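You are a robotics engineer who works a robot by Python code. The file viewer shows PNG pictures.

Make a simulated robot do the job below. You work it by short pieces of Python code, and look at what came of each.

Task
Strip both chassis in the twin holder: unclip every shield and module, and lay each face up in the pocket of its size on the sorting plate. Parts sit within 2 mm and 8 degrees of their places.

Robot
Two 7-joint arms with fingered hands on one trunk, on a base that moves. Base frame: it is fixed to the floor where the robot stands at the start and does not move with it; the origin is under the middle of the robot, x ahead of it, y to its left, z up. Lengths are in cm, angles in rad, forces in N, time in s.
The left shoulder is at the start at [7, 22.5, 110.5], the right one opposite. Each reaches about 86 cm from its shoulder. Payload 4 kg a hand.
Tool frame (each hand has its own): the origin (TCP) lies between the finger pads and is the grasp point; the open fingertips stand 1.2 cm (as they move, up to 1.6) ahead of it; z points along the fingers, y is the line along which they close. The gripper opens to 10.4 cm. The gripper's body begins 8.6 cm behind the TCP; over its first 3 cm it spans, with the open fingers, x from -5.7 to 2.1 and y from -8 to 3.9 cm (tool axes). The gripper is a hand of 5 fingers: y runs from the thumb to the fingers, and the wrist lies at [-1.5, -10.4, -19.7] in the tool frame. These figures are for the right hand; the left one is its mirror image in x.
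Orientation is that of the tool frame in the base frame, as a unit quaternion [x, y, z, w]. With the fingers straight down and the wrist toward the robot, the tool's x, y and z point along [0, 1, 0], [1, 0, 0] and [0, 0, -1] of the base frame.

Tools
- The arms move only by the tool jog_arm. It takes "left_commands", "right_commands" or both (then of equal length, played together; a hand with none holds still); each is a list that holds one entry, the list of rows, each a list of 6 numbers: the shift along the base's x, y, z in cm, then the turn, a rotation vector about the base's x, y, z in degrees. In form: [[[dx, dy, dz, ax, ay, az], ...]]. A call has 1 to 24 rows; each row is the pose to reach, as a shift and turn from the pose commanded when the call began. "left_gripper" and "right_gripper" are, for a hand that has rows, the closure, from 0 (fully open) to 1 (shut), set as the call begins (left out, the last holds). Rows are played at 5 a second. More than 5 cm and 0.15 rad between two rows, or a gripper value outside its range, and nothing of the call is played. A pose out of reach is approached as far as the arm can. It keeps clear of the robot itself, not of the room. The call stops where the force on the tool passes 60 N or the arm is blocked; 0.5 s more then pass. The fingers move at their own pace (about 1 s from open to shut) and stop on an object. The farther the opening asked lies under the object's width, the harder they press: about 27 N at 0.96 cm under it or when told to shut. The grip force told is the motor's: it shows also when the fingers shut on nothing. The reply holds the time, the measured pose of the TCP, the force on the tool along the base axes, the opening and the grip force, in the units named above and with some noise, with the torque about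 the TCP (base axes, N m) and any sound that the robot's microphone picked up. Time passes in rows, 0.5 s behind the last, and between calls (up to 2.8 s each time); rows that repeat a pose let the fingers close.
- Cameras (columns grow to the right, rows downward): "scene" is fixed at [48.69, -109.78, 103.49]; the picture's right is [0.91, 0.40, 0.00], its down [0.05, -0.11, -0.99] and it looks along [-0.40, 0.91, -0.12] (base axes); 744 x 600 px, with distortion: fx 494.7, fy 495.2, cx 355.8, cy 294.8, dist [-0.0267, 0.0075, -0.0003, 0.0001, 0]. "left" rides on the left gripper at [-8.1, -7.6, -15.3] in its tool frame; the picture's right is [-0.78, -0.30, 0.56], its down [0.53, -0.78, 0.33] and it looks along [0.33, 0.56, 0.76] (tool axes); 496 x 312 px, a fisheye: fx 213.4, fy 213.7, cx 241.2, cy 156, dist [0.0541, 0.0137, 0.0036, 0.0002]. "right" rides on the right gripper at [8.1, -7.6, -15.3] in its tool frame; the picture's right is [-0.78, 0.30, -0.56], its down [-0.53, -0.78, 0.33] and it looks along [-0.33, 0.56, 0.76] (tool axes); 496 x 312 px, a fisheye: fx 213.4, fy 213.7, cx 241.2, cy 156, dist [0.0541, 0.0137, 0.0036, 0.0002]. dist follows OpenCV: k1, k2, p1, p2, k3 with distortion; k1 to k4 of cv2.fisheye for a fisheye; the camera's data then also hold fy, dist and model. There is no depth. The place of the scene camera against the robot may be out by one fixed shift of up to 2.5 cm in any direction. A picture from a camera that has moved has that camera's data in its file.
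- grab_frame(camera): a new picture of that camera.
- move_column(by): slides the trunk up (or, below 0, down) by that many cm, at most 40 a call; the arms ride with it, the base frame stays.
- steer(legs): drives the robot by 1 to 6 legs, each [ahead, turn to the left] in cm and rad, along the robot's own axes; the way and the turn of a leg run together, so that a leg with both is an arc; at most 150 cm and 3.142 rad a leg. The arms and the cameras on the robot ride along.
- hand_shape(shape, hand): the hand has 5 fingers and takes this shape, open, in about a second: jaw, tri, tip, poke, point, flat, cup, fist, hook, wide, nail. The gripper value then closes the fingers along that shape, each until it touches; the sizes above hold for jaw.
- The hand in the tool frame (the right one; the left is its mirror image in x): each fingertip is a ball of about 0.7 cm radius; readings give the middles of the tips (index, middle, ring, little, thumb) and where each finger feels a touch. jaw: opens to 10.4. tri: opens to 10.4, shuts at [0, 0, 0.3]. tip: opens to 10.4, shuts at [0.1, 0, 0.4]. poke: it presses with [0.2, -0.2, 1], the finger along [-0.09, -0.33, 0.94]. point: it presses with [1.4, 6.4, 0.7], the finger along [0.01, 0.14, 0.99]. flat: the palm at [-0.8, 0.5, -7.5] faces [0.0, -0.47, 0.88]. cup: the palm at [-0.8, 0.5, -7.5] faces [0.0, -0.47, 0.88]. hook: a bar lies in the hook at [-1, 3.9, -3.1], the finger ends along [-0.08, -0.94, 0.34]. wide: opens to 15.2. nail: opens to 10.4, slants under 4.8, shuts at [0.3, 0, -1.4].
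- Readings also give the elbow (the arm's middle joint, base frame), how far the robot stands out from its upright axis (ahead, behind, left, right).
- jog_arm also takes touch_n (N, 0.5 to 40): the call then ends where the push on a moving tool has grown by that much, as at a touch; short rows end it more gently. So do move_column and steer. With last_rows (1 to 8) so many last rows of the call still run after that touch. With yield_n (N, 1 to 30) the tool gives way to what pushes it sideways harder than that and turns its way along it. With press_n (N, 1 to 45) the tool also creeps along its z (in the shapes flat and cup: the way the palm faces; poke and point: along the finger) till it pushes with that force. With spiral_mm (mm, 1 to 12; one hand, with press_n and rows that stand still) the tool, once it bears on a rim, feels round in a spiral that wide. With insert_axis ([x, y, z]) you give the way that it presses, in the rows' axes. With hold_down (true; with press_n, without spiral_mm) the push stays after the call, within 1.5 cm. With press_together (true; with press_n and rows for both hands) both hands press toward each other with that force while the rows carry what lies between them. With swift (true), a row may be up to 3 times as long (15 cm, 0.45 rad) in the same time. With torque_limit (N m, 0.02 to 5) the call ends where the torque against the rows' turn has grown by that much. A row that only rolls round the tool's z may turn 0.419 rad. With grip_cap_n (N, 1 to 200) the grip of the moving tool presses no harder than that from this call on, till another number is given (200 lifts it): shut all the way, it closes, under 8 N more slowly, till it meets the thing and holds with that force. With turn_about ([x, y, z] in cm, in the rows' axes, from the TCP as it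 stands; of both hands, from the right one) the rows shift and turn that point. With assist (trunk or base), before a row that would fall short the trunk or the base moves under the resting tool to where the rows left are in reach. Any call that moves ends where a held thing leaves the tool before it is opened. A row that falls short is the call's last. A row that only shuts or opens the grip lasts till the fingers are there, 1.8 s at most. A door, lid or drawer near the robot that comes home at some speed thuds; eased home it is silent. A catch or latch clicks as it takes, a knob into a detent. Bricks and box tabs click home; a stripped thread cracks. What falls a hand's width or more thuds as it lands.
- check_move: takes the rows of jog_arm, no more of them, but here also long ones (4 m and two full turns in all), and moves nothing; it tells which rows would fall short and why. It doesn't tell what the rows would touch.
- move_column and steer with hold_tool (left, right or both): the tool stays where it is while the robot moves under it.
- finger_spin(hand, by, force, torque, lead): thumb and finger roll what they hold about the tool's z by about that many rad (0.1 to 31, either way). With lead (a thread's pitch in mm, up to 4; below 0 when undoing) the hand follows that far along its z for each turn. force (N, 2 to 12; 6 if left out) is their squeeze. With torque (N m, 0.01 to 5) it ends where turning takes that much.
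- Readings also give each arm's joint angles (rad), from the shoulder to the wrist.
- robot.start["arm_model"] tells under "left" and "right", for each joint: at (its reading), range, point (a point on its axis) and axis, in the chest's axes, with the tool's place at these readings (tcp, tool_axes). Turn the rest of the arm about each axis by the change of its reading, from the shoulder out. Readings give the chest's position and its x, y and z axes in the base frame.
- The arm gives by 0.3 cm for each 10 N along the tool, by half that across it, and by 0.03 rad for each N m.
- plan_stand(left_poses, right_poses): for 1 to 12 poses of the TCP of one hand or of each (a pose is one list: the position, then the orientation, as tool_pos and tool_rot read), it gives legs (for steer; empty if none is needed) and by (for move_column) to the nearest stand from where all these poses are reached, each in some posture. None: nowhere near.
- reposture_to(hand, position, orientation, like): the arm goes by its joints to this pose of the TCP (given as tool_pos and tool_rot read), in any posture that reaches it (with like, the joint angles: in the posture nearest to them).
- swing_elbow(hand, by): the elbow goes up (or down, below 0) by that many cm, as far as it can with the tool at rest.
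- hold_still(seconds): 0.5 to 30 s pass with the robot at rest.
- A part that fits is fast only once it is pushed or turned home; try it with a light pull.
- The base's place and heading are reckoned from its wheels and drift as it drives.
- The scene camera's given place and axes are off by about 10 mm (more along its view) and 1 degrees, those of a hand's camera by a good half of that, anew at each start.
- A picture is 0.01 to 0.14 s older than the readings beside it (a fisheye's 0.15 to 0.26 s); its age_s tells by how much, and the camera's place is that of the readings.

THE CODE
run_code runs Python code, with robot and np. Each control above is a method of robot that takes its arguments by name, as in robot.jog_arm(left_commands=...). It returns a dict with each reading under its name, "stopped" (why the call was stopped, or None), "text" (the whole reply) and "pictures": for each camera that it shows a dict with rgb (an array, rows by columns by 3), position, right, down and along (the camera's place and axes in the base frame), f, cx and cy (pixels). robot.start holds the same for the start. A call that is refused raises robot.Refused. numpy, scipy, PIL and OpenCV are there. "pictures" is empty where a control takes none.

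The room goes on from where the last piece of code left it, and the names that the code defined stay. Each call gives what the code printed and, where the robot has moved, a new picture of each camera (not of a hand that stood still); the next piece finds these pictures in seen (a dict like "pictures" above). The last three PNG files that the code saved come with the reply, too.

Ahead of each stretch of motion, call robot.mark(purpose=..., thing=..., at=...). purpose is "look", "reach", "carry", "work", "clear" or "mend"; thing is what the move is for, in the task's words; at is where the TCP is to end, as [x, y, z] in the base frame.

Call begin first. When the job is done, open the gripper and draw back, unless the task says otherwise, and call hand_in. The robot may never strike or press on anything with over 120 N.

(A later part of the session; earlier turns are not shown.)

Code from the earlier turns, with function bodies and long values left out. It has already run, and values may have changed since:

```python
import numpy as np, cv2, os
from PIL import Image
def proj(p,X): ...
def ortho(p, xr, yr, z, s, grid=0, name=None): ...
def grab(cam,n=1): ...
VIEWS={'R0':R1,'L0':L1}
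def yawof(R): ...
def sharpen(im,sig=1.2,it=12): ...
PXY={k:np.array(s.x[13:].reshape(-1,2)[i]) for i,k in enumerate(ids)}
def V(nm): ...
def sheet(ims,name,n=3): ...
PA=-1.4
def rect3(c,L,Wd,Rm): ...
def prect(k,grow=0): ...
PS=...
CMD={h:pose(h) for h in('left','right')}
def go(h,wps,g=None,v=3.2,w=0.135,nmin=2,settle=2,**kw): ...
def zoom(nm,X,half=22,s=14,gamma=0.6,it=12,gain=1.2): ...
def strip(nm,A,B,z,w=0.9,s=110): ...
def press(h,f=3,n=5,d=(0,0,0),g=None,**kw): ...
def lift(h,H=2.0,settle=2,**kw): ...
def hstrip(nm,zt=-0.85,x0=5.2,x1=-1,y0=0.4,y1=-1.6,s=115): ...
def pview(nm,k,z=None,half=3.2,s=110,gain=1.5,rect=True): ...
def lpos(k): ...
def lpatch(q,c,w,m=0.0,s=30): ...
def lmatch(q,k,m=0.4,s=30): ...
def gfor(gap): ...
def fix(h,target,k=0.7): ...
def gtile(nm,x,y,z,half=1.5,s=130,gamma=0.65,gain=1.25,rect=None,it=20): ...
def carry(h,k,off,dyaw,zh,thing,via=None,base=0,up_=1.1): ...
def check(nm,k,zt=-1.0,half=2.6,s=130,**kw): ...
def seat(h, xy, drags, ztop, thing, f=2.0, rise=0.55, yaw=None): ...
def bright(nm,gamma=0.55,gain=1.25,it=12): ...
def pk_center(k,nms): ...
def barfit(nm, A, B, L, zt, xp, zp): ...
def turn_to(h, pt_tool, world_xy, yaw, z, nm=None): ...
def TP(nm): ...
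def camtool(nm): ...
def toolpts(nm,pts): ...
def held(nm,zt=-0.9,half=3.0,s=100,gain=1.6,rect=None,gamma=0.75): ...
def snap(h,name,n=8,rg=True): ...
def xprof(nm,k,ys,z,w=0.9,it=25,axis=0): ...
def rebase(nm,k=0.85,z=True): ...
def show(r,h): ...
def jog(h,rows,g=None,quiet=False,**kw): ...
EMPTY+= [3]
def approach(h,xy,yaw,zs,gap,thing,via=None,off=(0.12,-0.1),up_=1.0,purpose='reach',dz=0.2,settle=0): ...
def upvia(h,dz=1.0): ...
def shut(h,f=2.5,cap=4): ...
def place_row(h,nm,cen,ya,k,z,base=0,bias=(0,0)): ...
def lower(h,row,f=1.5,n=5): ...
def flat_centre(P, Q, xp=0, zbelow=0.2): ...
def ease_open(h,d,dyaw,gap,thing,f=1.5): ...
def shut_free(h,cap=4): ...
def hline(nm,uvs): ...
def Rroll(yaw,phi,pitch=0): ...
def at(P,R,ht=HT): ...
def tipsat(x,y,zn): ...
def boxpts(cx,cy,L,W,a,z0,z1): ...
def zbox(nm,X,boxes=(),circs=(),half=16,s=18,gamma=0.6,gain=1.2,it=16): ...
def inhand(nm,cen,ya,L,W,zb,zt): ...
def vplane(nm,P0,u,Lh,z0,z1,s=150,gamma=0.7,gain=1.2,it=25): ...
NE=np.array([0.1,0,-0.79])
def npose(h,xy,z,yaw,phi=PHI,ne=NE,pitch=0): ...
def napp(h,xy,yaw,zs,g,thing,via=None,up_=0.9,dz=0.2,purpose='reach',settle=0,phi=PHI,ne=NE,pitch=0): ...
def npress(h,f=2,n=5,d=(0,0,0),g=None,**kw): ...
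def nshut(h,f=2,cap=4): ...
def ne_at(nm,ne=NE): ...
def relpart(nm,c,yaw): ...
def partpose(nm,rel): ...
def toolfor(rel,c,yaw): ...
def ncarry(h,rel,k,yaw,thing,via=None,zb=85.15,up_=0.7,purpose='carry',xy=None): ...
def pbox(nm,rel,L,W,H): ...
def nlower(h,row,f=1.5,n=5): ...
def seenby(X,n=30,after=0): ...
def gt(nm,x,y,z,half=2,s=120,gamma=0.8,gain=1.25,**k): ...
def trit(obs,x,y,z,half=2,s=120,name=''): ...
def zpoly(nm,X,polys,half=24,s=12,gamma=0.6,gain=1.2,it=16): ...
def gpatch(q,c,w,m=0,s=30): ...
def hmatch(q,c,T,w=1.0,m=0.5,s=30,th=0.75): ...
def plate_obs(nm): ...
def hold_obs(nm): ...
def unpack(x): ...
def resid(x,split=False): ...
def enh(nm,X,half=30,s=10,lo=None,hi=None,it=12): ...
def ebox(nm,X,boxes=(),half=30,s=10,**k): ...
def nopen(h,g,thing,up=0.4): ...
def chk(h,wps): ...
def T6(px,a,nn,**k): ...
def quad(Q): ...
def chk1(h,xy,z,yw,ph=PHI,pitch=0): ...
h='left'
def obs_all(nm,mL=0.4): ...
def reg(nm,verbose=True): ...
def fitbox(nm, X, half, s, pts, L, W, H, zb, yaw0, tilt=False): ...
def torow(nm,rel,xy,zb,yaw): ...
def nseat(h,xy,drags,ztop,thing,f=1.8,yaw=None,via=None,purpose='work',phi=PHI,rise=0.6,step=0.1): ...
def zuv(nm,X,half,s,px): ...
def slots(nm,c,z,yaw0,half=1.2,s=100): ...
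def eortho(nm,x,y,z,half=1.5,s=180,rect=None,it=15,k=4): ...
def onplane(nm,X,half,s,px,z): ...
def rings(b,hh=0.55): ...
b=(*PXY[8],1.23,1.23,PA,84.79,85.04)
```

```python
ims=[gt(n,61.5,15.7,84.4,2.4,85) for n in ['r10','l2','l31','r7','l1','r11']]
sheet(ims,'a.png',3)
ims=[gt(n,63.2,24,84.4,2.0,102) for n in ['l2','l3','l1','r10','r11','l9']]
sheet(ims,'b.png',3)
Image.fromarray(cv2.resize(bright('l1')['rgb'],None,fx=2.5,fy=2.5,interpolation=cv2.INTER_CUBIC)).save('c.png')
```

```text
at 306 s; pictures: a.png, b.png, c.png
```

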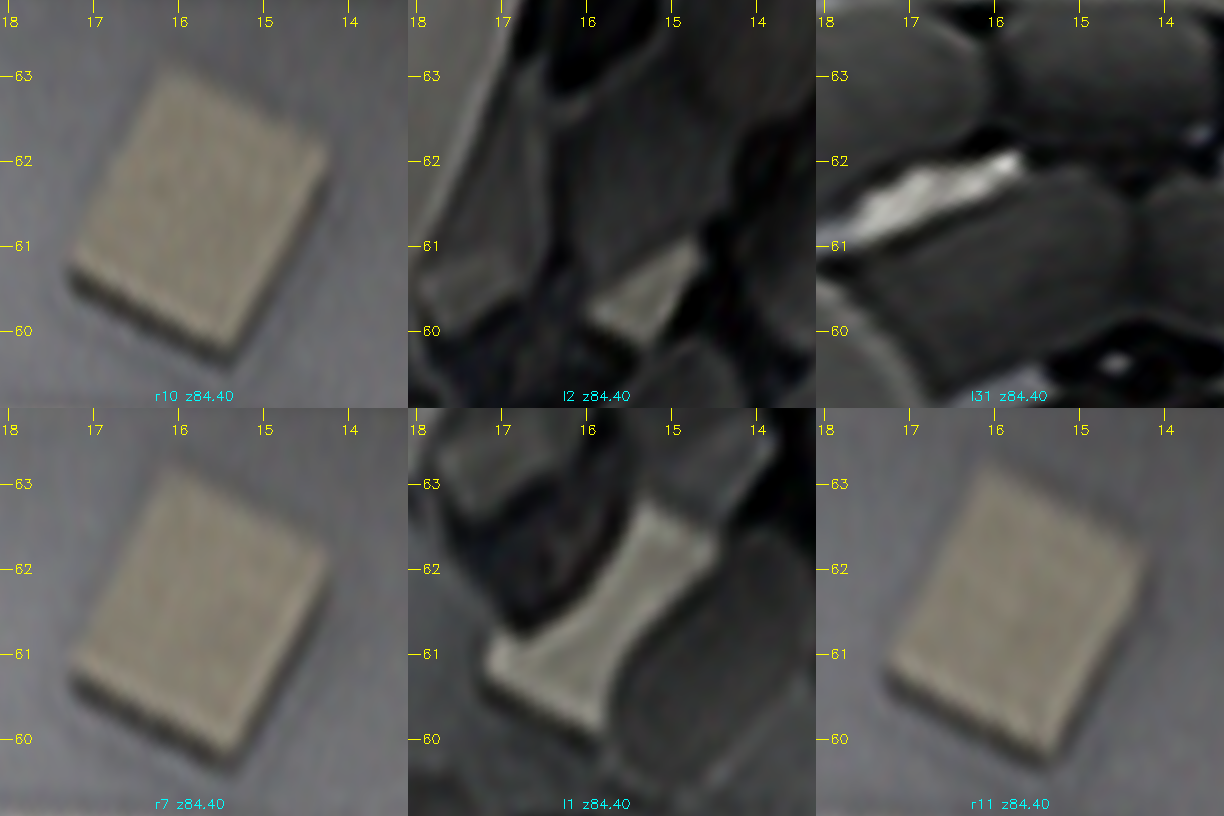

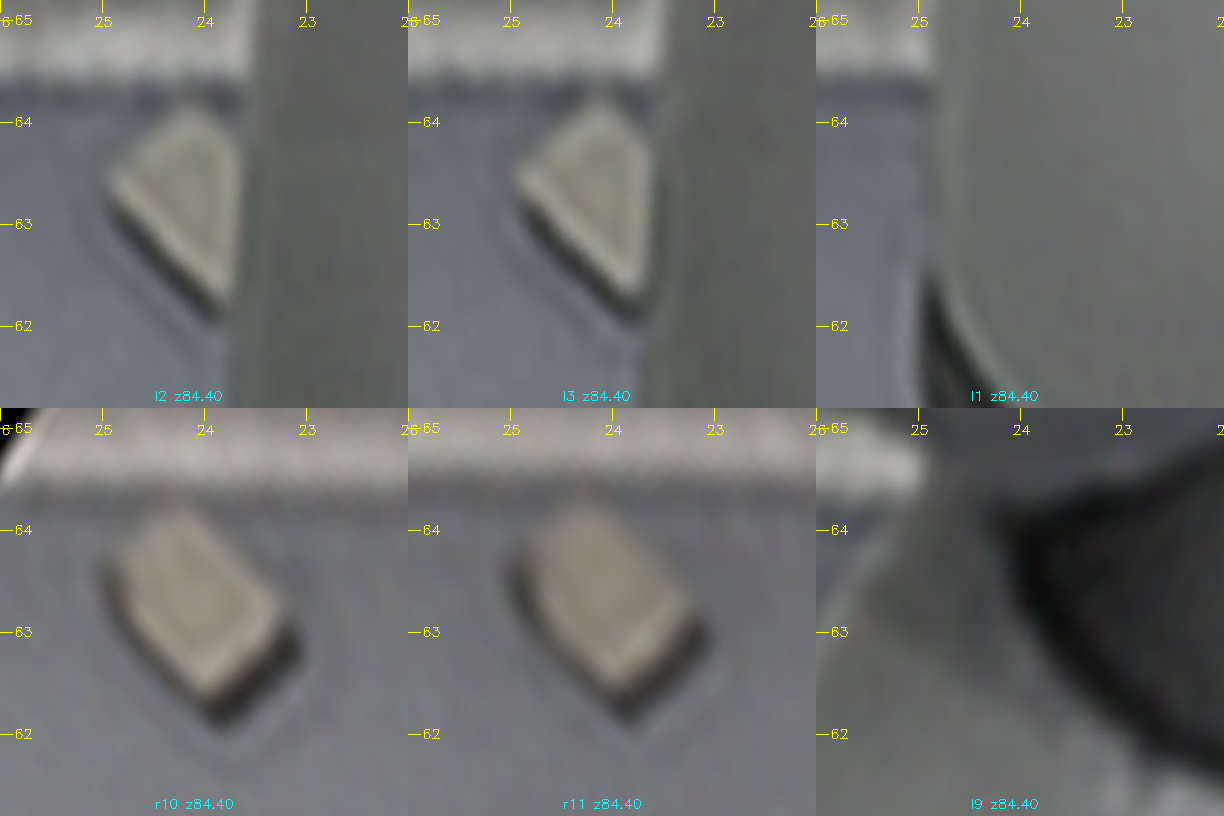

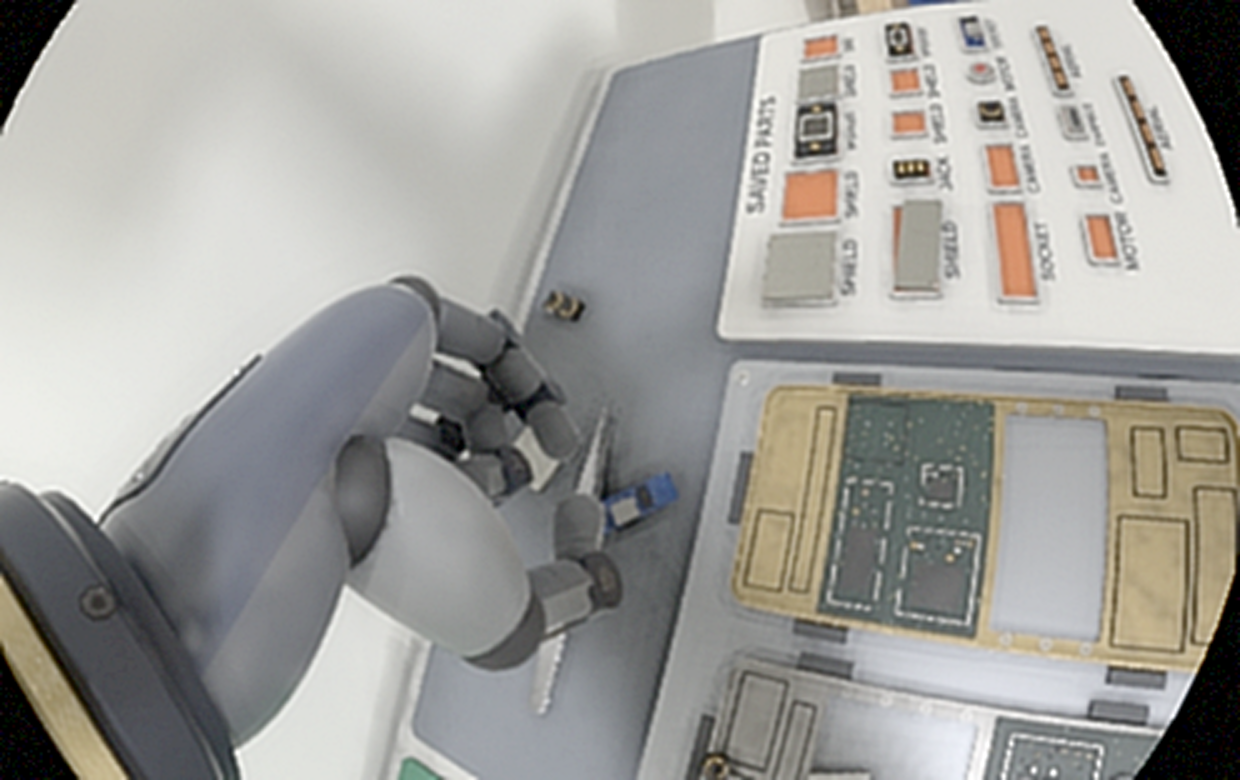

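```python
def avgortho(nms,x,y,z,half,s,it=8):
    o=[]
    for nm in nms:
        q=V(nm); g=dict(q); g['rgb']=sharpen(q['rgb'],1.0,it).astype(np.float32)/255
        o.append(ortho(g,(x-half,x+half+1e-6),(y-half,y+half+1e-6),z,s).mean(2))
    return o
def stretch(im,frac=0.22,wid=0.08,lab=''):
    n=im.shape[0]; c=im[int(n*(.5-frac/2)):int(n*(.5+frac/2)),int(n*(.5-frac/2)):int(n*(.5+frac/2))]; m=np.median(c)
    o=(np.clip((im/m-1)/wid*0.5+0.5,0,1)*255).astype(np.uint8); o=np.dstack([o]*3).copy(); cv2.putText(o,lab,(5,15),0,.5,(0,255,255),1); return o
nms=['r7','r8','r9','r10','r11']
o=avgortho(nms,61.5,15.7,84.4,2.0,100,6)
ims=[stretch(a,wid=.12,lab=n) for a,n in zip(o,nms)]+[stretch(np.mean(o,0),wid=.12,lab='avg')]
sheet(ims,'a.png',3)
ims=[stretch(avgortho([n],*PXY[k],85.0,2.0,100,6)[0],wid=.12,lab=n+' P%d'%k) for n,k in [('l1',1),('l1',4),('l40',4),('l39',4),('l31',1),('l34',4)]]
sheet(ims,'b.png',3)
```

```text
at 306 s; pictures: a.png, b.png
```

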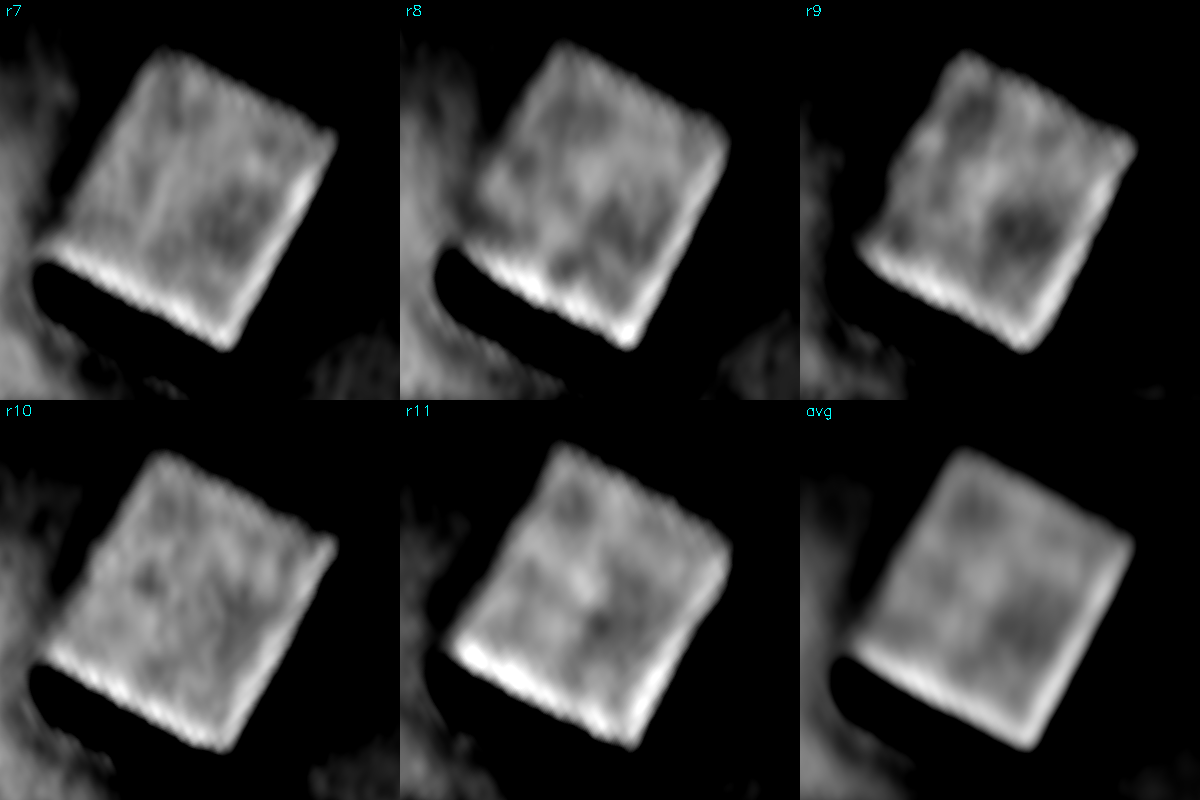

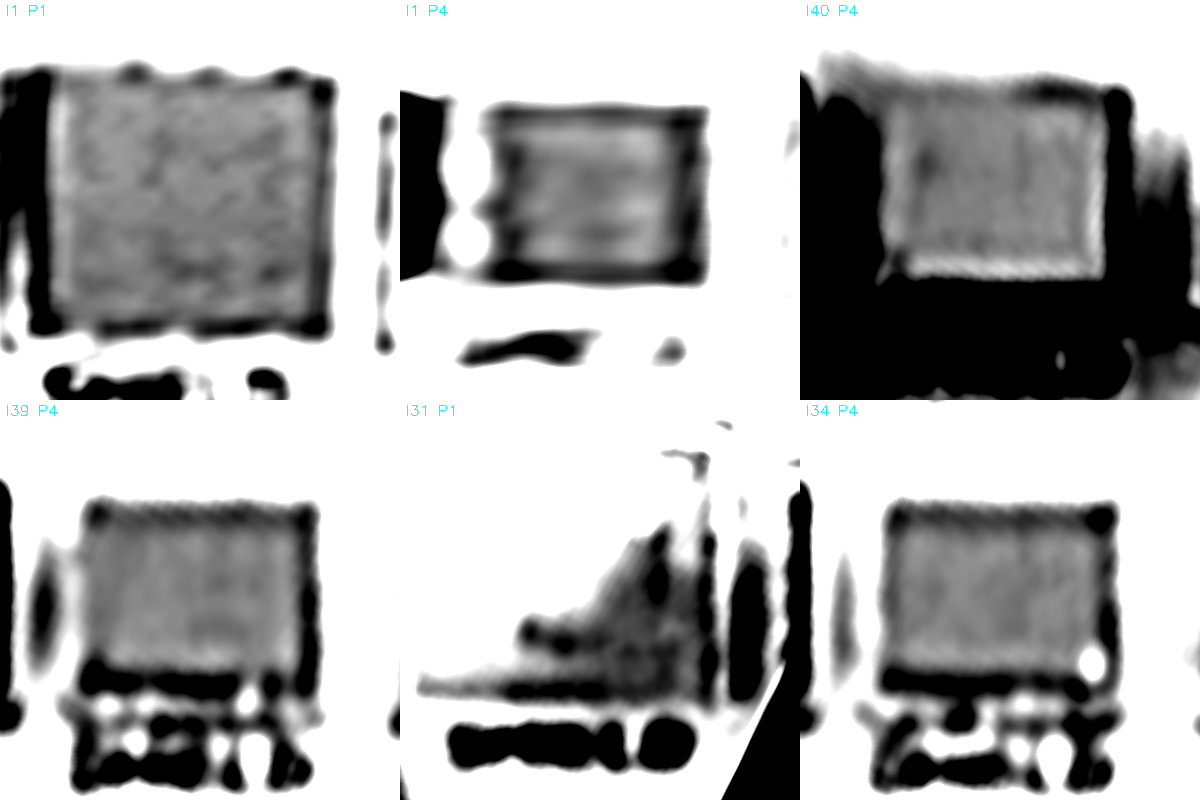

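```python
def closest(X,n=8,pred=lambda nm:True):
    X=np.array(X,float); c=[]
    for nm in VIEWS:
        if nm[0] not in 'rl' or not pred(nm): continue
        q=V(nm); d=X-q['position']; uv=proj(q,X)
        if not(8<uv[0]<488 and 8<uv[1]<304 and np.hypot(uv[0]-241,uv[1]-156)<255): continue
        el=np.degrees(np.arcsin(-d[2]/np.linalg.norm(d)))
        c.append((round(float(np.linalg.norm(d)),1),nm,int(el),np.round(uv).astype(int).tolist(),round(VIEWS[nm]['t'] or 0)))
    c.sort(); return c[:n]
for k in (1,4,6,8):
    print(k,closest([*PXY[k],85.0],24))
print([(n,TP(n)[0].round(1).tolist()) for n in VIEWS if n[0]=='r'])
```

```text
1 [(15.1, 'r38', 58, [178, 134], 0), (15.2, 'r37', 58, [177, 135], 0), (15.3, 'r36', 58, [177, 135], 0), (15.5, 'r14', 55, [236, 208], 0), (15.7, 'r35', 58, [178, 136], 0), (16.5, 'r10', 51, [251, 212], 0), (16.7, 'r19', 50, [40, 79], 0), (17.1, 'r15', 58, [225, 212], 0), (17.3, 'r13', 50, [257, 216], 0), (17.3, 'r8', 49, [256, 191], 0), (17.7, 'r7', 51, [248, 193], 0), (17.8, 'r12', 52, [249, 222], 0), (17.9, 'r20', 54, [43, 94], 0), (17.9, 'r82', 54, [132, 124], 0), (17.9, 'r83', 54, [134, 124], 0), (18.0, 'r42', 45, [131, 58], 0), (18.1, 'r81', 55, [132, 126], 0), (18.3, 'r41', 45, [136, 58], 0), (18.3, 'r84', 56, [134, 128], 0), (18.9, 'r40', 45, [138, 59], 0), (19.1, 'r22', 42, [259, 143], 0), (19.1, 'r23', 42, [260, 143], 0), (19.2, 'r24', 42, [261, 145], 0), (19.3, 'r21', 43, [258, 145], 0)]
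4 [(15.9, 'r25', 54, [241, 217], 0), (16.2, 'l20', 66, [240, 229], 0), (16.3, 'l19', 66, [239, 229], 0), (16.4, 'l18', 67, [242, 233], 0), (16.7, 'l21', 67, [243, 230], 0), (17.2, 'r39', 45, [278, 283], 0), (17.2, 'r82', 58, [253, 188], 0), (17.3, 'r83', 57, [254, 189], 0), (17.4, 'r26', 58, [228, 220], 0), (17.4, 'r81', 58, [252, 189], 0), (17.7, 'r84', 58, [252, 191], 0), (17.8, 'r52', 58, [281, 193], 0), (17.9, 'r51', 58, [281, 194], 0), (18.0, 'r45', 46, [275, 285], 0), (18.0, 'r46', 45, [276, 283], 0), (18.1, 'r42', 45, [243, 134], 0), (18.2, 'r44', 47, [270, 282], 0), (18.2, 'r57', 47, [267, 204], 0), (18.3, 'r41', 45, [244, 135], 0), (18.4, 'r58', 44, [278, 206], 0), (18.4, 'r59', 44, [278, 206], 0), (18.5, 'r54', 3, [250, 201], 0), (18.6, 'r19', 43, [187, 74], 0), (18.6, 'r53', 4, [244, 200], 0)]
6 [(13.4, 'r38', 72, [158, 194], 0), (13.5, 'r37', 72, [158, 194], 0), (13.6, 'r14', 71, [179, 225], 0), (13.6, 'r36', 72, [157, 194], 0), (14.0, 'r35', 72, [158, 192], 0), (14.3, 'r19', 64, [56, 138], 0), (15.1, 'r13', 62, [214, 245], 0), (15.3, 'r15', 72, [173, 227], 0), (15.4, 'r42', 57, [105, 101], 0), (15.7, 'r12', 64, [206, 250], 0), (15.7, 'r41', 56, [109, 98], 0), (15.8, 'r20', 67, [59, 150], 0), (15.9, 'r10', 54, [243, 270], 0), (16.1, 'r82', 64, [108, 172], 0), (16.1, 'r83', 65, [110, 173], 0), (16.2, 'r40', 56, [111, 97], 0), (16.3, 'r8', 53, [248, 245], 0), (16.3, 'r81', 65, [109, 174], 0), (16.5, 'r84', 66, [111, 176], 0), (16.8, 'r7', 54, [242, 247], 0), (17.1, 'r22', 49, [254, 190], 0), (17.1, 'r23', 49, [255, 190], 0), (17.2, 'r24', 49, [256, 191], 0), (17.4, 'r21', 49, [253, 190], 0)]
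8 [(14.9, 'r42', 59, [188, 151], 0), (15.0, 'l19', 85, [309, 256], 0), (15.0, 'l20', 86, [310, 256], 0), (15.1, 'r19', 58, [159, 122], 0), (15.1, 'r82', 75, [191, 216], 0), (15.2, 'l18', 87, [313, 258], 0), (15.2, 'r41', 59, [189, 150], 0), (15.2, 'r83', 74, [194, 217], 0), (15.3, 'r81', 75, [192, 217], 0), (15.5, 'l21', 86, [312, 256], 0), (15.5, 'r25', 56, [202, 154], 0), (15.6, 'r84', 75, [193, 219], 0), (15.7, 'r38', 54, [242, 237], 0), (15.7, 'r40', 59, [188, 149], 0), (15.8, 'r36', 55, [240, 238], 0), (15.8, 'r37', 54, [242, 237], 0), (15.8, 'r5', 54, [244, 254], 0), (15.9, 'r4', 54, [243, 254], 0), (16.0, 'r45', 54, [245, 225], 0), (16.0, 'r46', 53, [246, 224], 0), (16.1, 'r35', 55, [239, 237], 0), (16.4, 'r44', 54, [242, 222], 0), (16.5, 'r20', 61, [152, 133], 0), (16.8, 'l8', 63, [297, 164], 0)]
[('r1', [48.3, 0.9, 97.3]), ('r2', [45.4, 4.2, 89.0]), ('r3', [45.3, 5.1, 86.7]), ('r4', [45.3, 5.2, 84.2]), ('r5', [45.4, 5.2, 84.2]), ('r6', [45.3, 5.3, 86.1]), ('r7', [51.4, 7.0, 85.1]), ('r8', [51.2, 7.2, 84.4]), ('r9', [51.3, 7.3, 87.3]), ('r10', [53.1, 7.3, 84.2]), ('r11', [52.2, 7.6, 87.2]), ('r12', [52.1, 9.6, 85.4]), ('r13', [51.7, 9.4, 84.6]), ('r14', [53.6, 8.6, 84.1]), ('r15', [53.5, 8.6, 85.9]), ('r16', [37.3, -0.8, 85.1]), ('r17', [37.1, -0.7, 84.3]), ('r18', [39.0, -4.6, 87.1]), ('r19', [39.6, -5.9, 84.1]), ('r20', [39.7, -6.1, 85.8]), ('r21', [46.9, 6.4, 84.6]), ('r22', [46.9, 6.4, 84.3]), ('r23', [46.9, 6.4, 84.2]), ('r24', [47.0, 6.6, 84.3]), ('r25', [51.7, -1.0, 84.2]), ('r26', [51.7, -1.0, 86.1]), ('r27', [39.9, -4.7, 85.6]), ('r28', [39.8, -4.5, 85.0]), ('r29', [39.8, -4.6, 84.5]), ('r30', [39.7, -4.7, 84.4]), ('r31', [39.7, -4.6, 84.3]), ('r32', [37.3, 0.4, 84.4]), ('r33', [36.9, 0.5, 84.3]), ('r34', [36.6, 6.0, 83.9]), ('r35', [50.7, -0.1, 84.6]),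 ('r36', [50.7, -0.3, 84.3]), ('r37', [50.6, -0.3, 84.2]), ('r38', [50.6, -0.3, 84.1]), ('r39', [57.7, -5.7, 83.5]), ('r40', [46.4, -6.3, 84.7]), ('r41', [46.5, -6.2, 84.3]), ('r42', [46.5, -6.3, 84.1]), ('r43', [34.1, -5.5, 84.3]), ('r44', [46.8, 3.0, 84.7]), ('r45', [46.8, 3.3, 84.3]), ('r46', [46.8, 3.2, 84.2]), ('r47', [41.4, 1.0, 84.1]), ('r48', [42.9, -2.9, 84.7]), ('r49', [43.1, -2.6, 84.3]), ('r50', [43.1, -2.8, 84.1]), ('r51', [48.2, -4.3, 84.4]), ('r52', [48.3, -4.3, 84.3]), ('r53', [49.3, -3.2, 85.5]), ('r54', [49.4, -3.2, 84.9]), ('r55', [49.1, -3.3, 85.0]), ('r56', [48.3, -3.5, 86.1]), ('r57', [48.8, -3.4, 84.6]), ('r58', [48.0, -3.7, 84.2]), ('r59', [48.0, -3.7, 84.2]), ('r60', [43.2, 0.1, 84.5]), ('r61', [43.3, 0.1, 84.4]), ('r62', [43.2, 0.1, 84.3]), ('r63', [43.2, 0.1, 84.3]), ('r64', [43.2, 7.6, 84.5]), ('r65', [42.4, 7.5, 84.7]), ('r66', [43.0, 7.5, 84.4]), ('r67', [43.0, 7.6, 84.3]), ('r68', [42.9, 7.6, 84.3]), ('r69', [39.7, 0.3, 84.7]), ('r70', [43.0, 7.9, 84.6]), ('r71', [43.0, 7.6, 84.3]), ('r72', [43.0, 7.7, 84.4]), ('r73', [39.8, 0.7, 84.7]), ('r74', [39.8, 0.6, 84.4]), ('r75', [39.8, 0.5, 84.4]), ('r76', [39.8, 0.5, 84.3]), ('r77', [39.8, 0.5, 84.7]), ('r78', [42.2, 13.7, 85.6]), ('r79', [42.1, 13.4, 85.0]), ('r80', [42.1, 13.4, 85.1]), ('r81', [50.5, -3.8, 84.5]), ('r82', [50.6, -3.8, 84.3]), ('r83', [50.6, -3.7, 84.4]), ('r84', [50.6, -3.7, 84.9]), ('r85', [37.2, 15.1, 85.4]), ('r86', [37.1, 15.3, 85.1]), ('r87', [37.1, 15.2, 85.0]), ('r88', [42.8, -6.0, 84.8]), ('r89', [43.0, -6.1, 84.4]), ('r90', [42.9, -6.0, 84.3]), ('r91', [42.9, -6.1, 84.8])]
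at 306 s; pictures: none, as the robot has not moved
```

```python
def sv(n,x,y,z,half=1.8,s=85,wid=.2,it=8): return stretch(avgortho([n],x,y,z,half,s,it)[0],wid=wid,lab=n)
ims=[sv(n,*PXY[1],85.0) for n in ['r38','r37','r35','r15']]+[sv(n,*PXY[1],85.0) for n in ['r82','r84','r42','r22']]+[sv(n,*PXY[4],85.0) for n in ['r84','r88','r91','l20']]
sheet(ims,'a.png',4)
ims=[sv(n,*PXY[6],85.0,2.4,64) for n in ['r38','r37','r35','r82','r84','r42','r26','r25']]+[sv(n,43.9,27.8,85.9,1.8,85.4)[:307,:307] for n in ['l22','l15','l16','l9']]
sheet([i[:306,:306] for i in ims],'b.png',4)
```

```text
at 306 s; pictures: a.png, b.png
```

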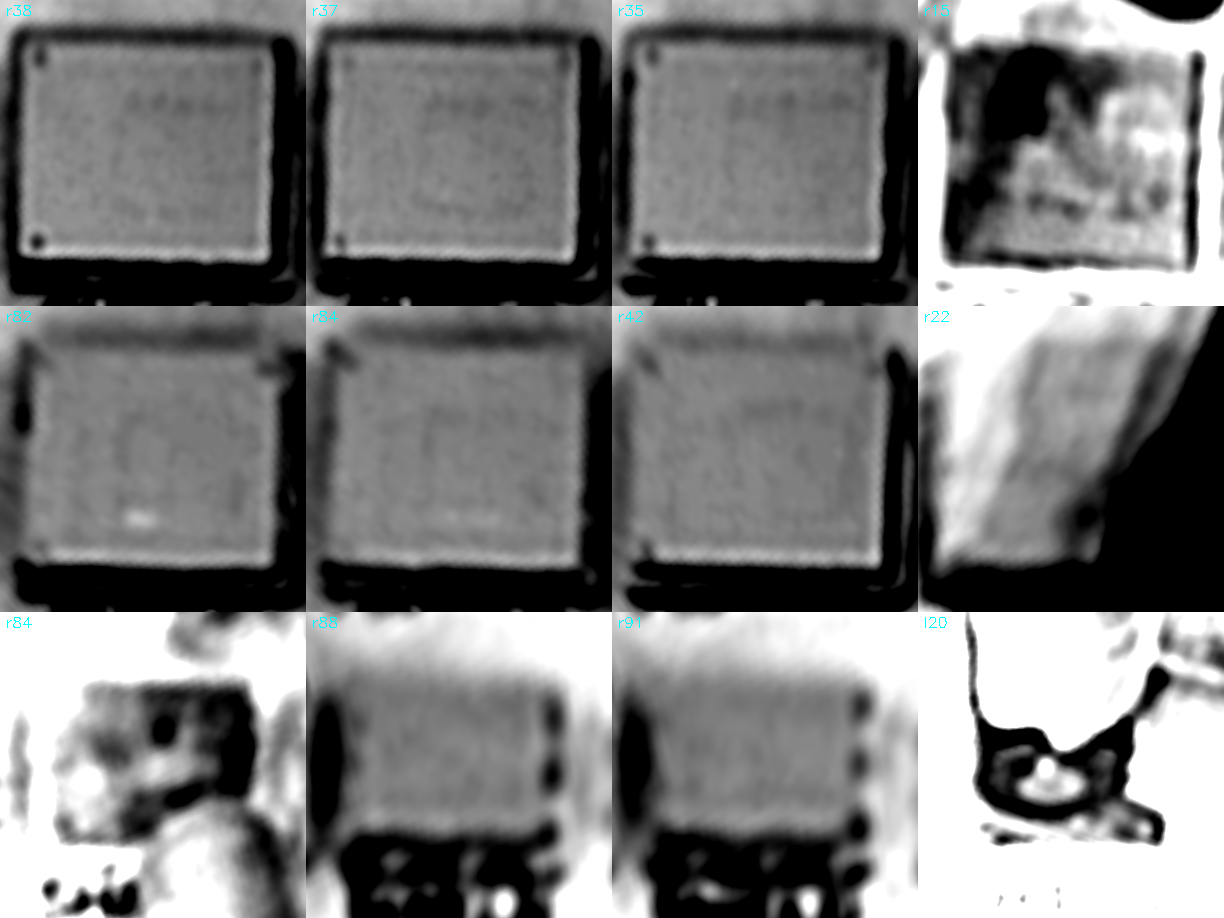

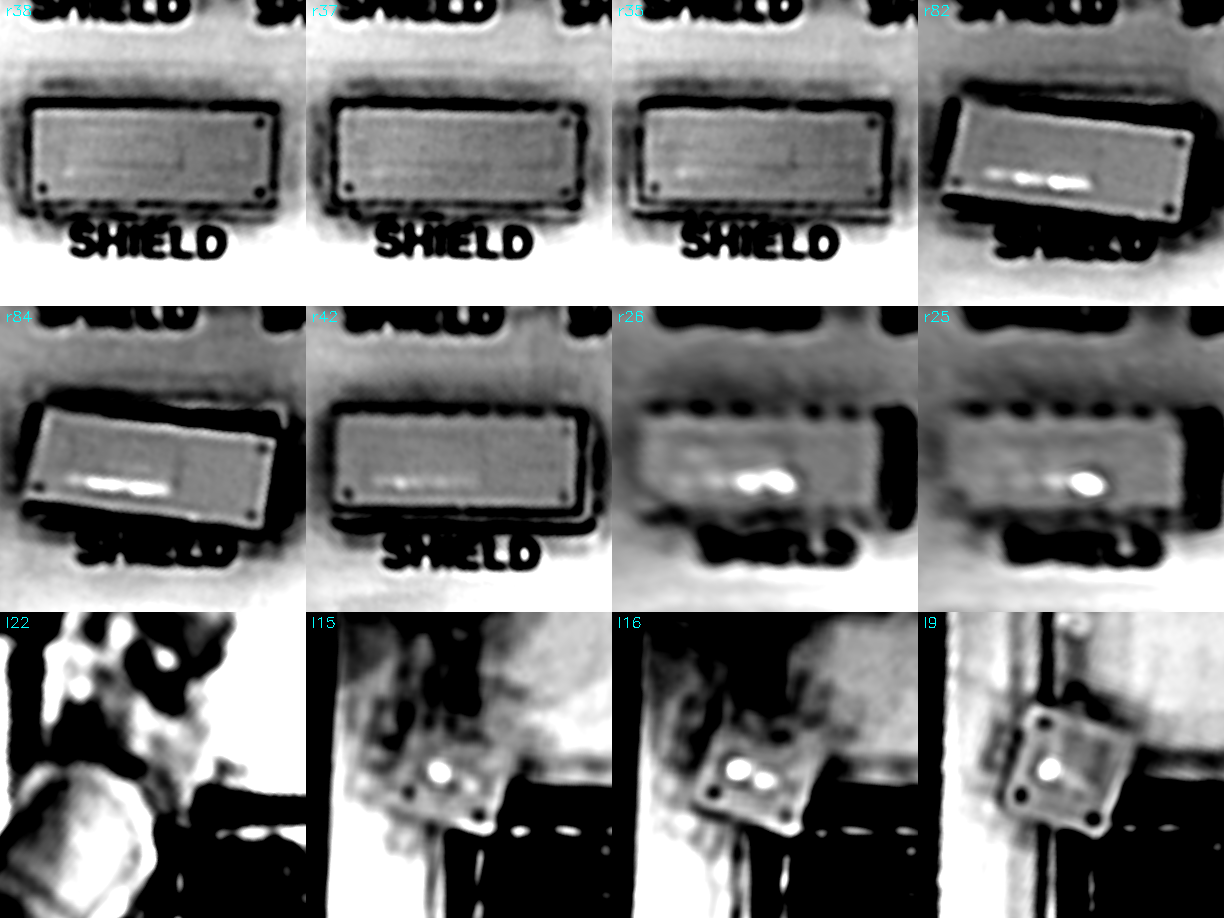

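```python
c=closest([42.1,13.4,85.9],12,lambda n:n[0]=='r' and int(n[1:])<79); print(c)
sheet([sv(e[1],42.1,13.4,85.9)[:306,:306] for e in c],'a.png',4)
c=closest([*PXY[4],85.0],12,lambda n:n[0]=='l' or int(n[1:])>84); print(c)
sheet([sv(e[1],*PXY[4],85.0)[:306,:306] for e in c],'b.png',4)
```

```text
[(12.4, 'r23', 75, [155, 206], 0), (12.5, 'r22', 75, [153, 206], 0), (12.6, 'r24', 75, [156, 208], 0), (12.6, 'r8', 76, [136, 283], 0), (12.8, 'r21', 75, [153, 205], 0), (13.2, 'r13', 70, [120, 158], 0), (13.3, 'r7', 75, [135, 289], 0), (13.4, 'r35', 67, [13, 199], 0), (13.8, 'r12', 73, [115, 167], 0), (13.8, 'r14', 60, [101, 112], 0), (14.2, 'r64', 59, [194, 159], 0), (14.2, 'r66', 59, [194, 156], 0)]
[(16.2, 'l20', 66, [240, 229], 0), (16.3, 'l19', 66, [239, 229], 0), (16.4, 'l18', 67, [242, 233], 0), (16.7, 'l21', 67, [243, 230], 0), (18.7, 'l26', 56, [256, 137], 0), (18.7, 'l28', 55, [255, 137], 0), (18.8, 'l27', 55, [254, 137], 0), (19.0, 'l40', 52, [255, 137], 0), (19.1, 'l25', 56, [255, 138], 0), (19.1, 'l29', 57, [258, 141], 0), (19.1, 'l30', 57, [258, 141], 0), (19.5, 'l8', 50, [310, 109], 0)]
at 306 s; pictures: a.png, b.png
```

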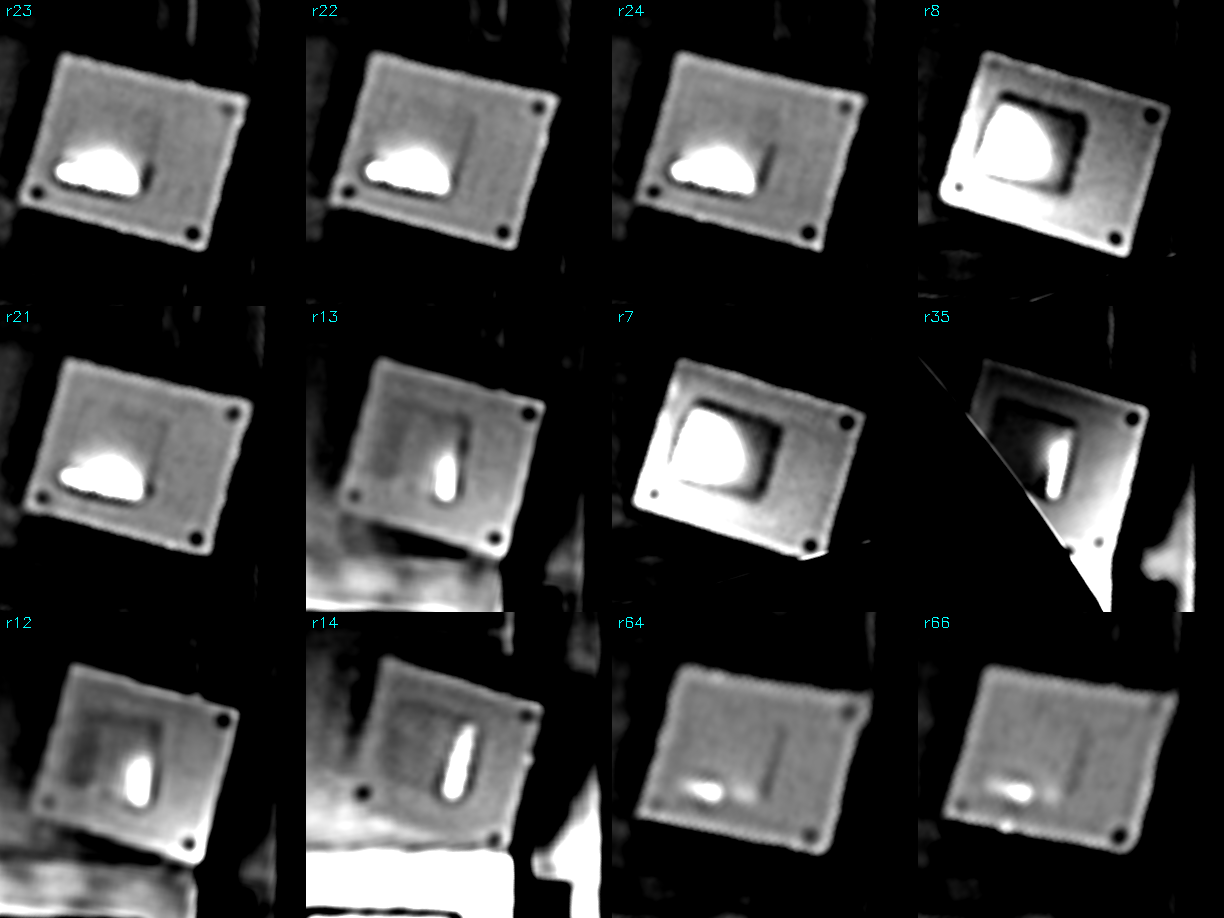

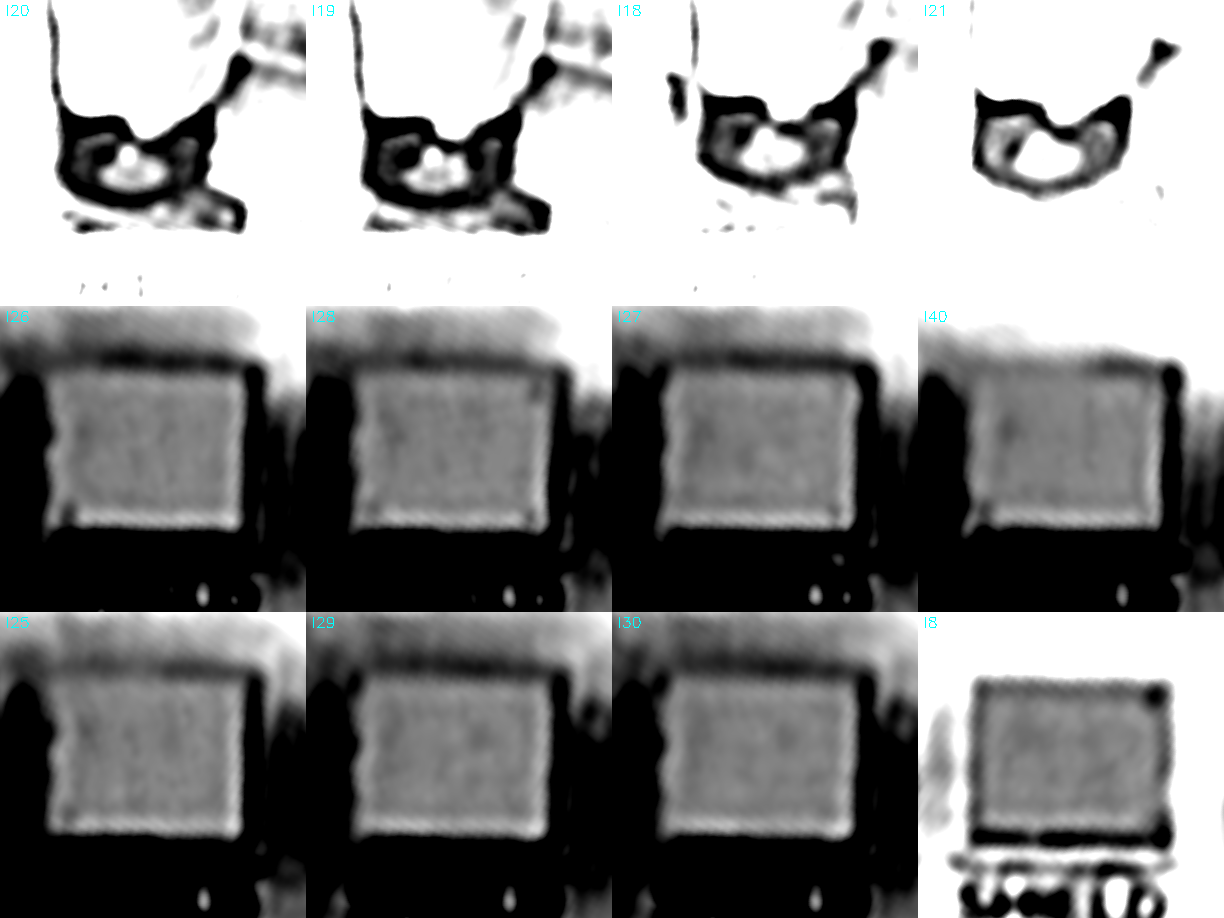

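```python
ims=[sv(n,43.9,27.8,85.95,1.5,102,wid=.35) for n in ['l22','l23','l24']]+[sv(n,*PXY[8],z,1.5,102,wid=.35) for n,z in [('l25',85.5),('l26',85.1),('l27',85.05),('l29',85.05),('l30',85.05)]]
ims+=[sv(n,*PXY[8],85.0,1.5,102,wid=.35) for n in ['l34','l35','l37','l39']]
sheet([i[:306,:306] for i in ims],'a.png',4)
sheet([gt(n,*PXY[8],z,1.5,102)[:306,:306] for n,z in [('l25',85.5),('l26',85.1),('l27',85.05),('l29',85.05),('l30',85.05),('l34',85.0),('l37',85.0),('l39',85.0)]],'b.png',4)
```

```text
at 306 s; pictures: a.png, b.png
```

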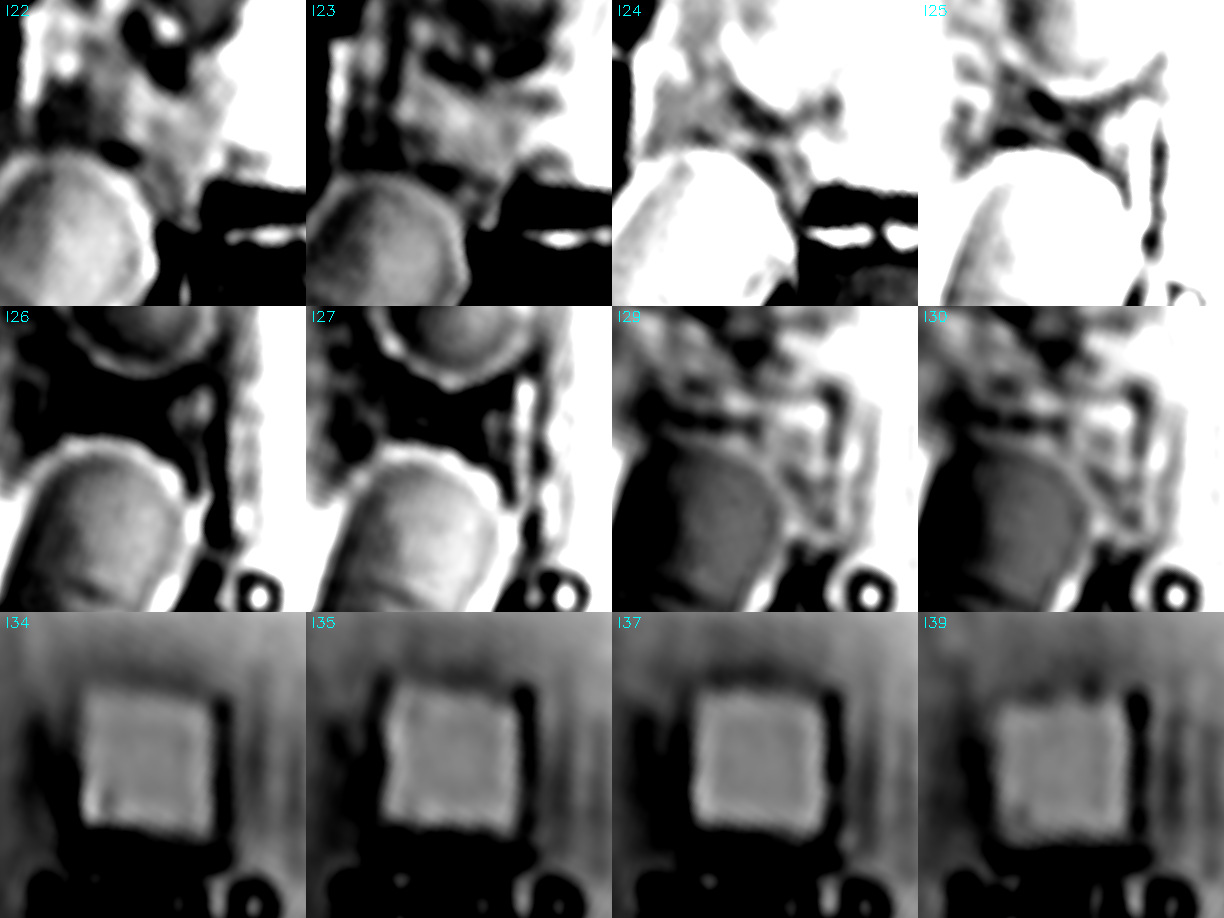

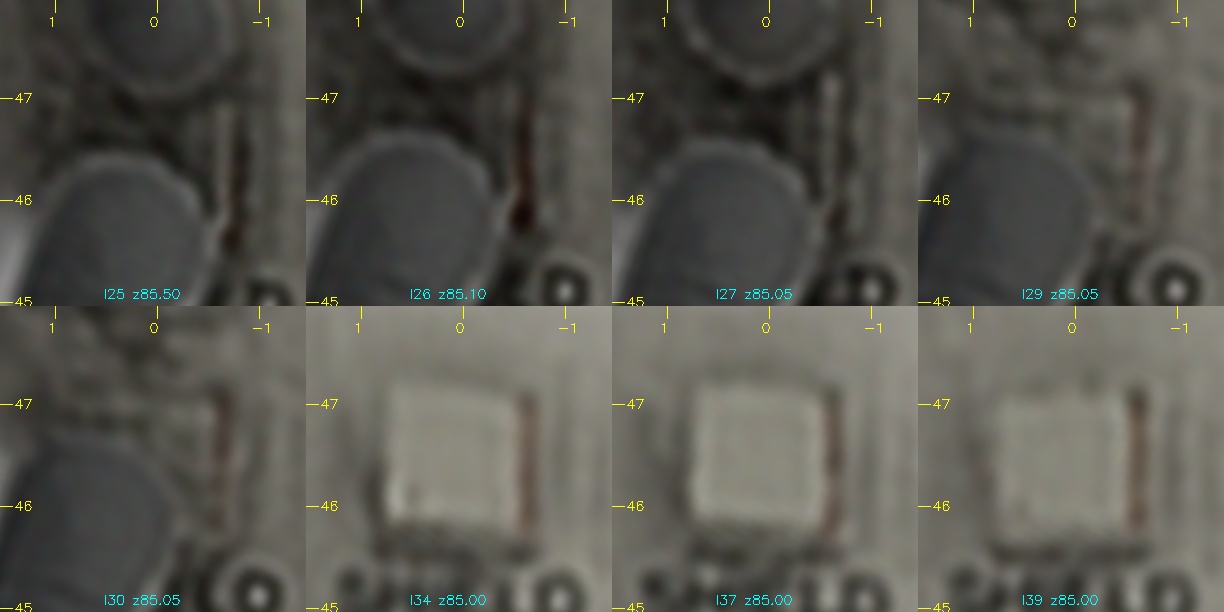

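```python
a=ortho(bright('L0'),(30,72),(5,50),84.2,14,5); b=ortho(bright('l9'),(30,72),(5,50),84.2,14,5)
Image.fromarray(np.hstack([a,b])).save('a.png')
Image.fromarray(cv2.resize(bright('L0')['rgb'],None,fx=2.5,fy=2.5,interpolation=cv2.INTER_CUBIC)).save('b.png')
p=grab('scene',4); Image.fromarray(cv2.resize(p['rgb'][150:400,250:650],None,fx=3,fy=3,interpolation=cv2.INTER_CUBIC)).save('c.png')
h='left'
chk1(h,(63.25,24.0),84.25,50,-20); chk1(h,(61,28.5),85.2,50,-14); chk1(h,PXY[9],84.85,88.6,-20); chk1(h,PXY[9],84.85,-91.4,-20); chk1(h,PXY[9],84.85,88.6,-14)
```

```text
left (63.25, 24.0) 50 -20 -> every row is in reach
left (61, 28.5) 50 -14 -> every row is in reach
left [46.36398028 -2.85502178] 88.6 -20 -> left hand would fall short: row 1, 2 (row 1: joint 6, 7 at its end (1 is at the shoulder); short by 0.8 cm and 0.384 rad; another posture of the arm reaches the last pose; with assist the robot looks for a place from which the rows are in reach)
left [46.36398028 -2.85502178] -91.4 -20 -> every row is in reach
left [46.36398028 -2.85502178] 88.6 -14 -> left hand would fall short: row 1, 2 (row 1: joint 6, 7 at its end (1 is at the shoulder); short by 0.7 cm and 0.279 rad; another posture of the arm reaches the last pose; with assist the robot looks for a place from which the rows are in reach)
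at 306 s; pictures: scene, a.png, b.png, c.png
```

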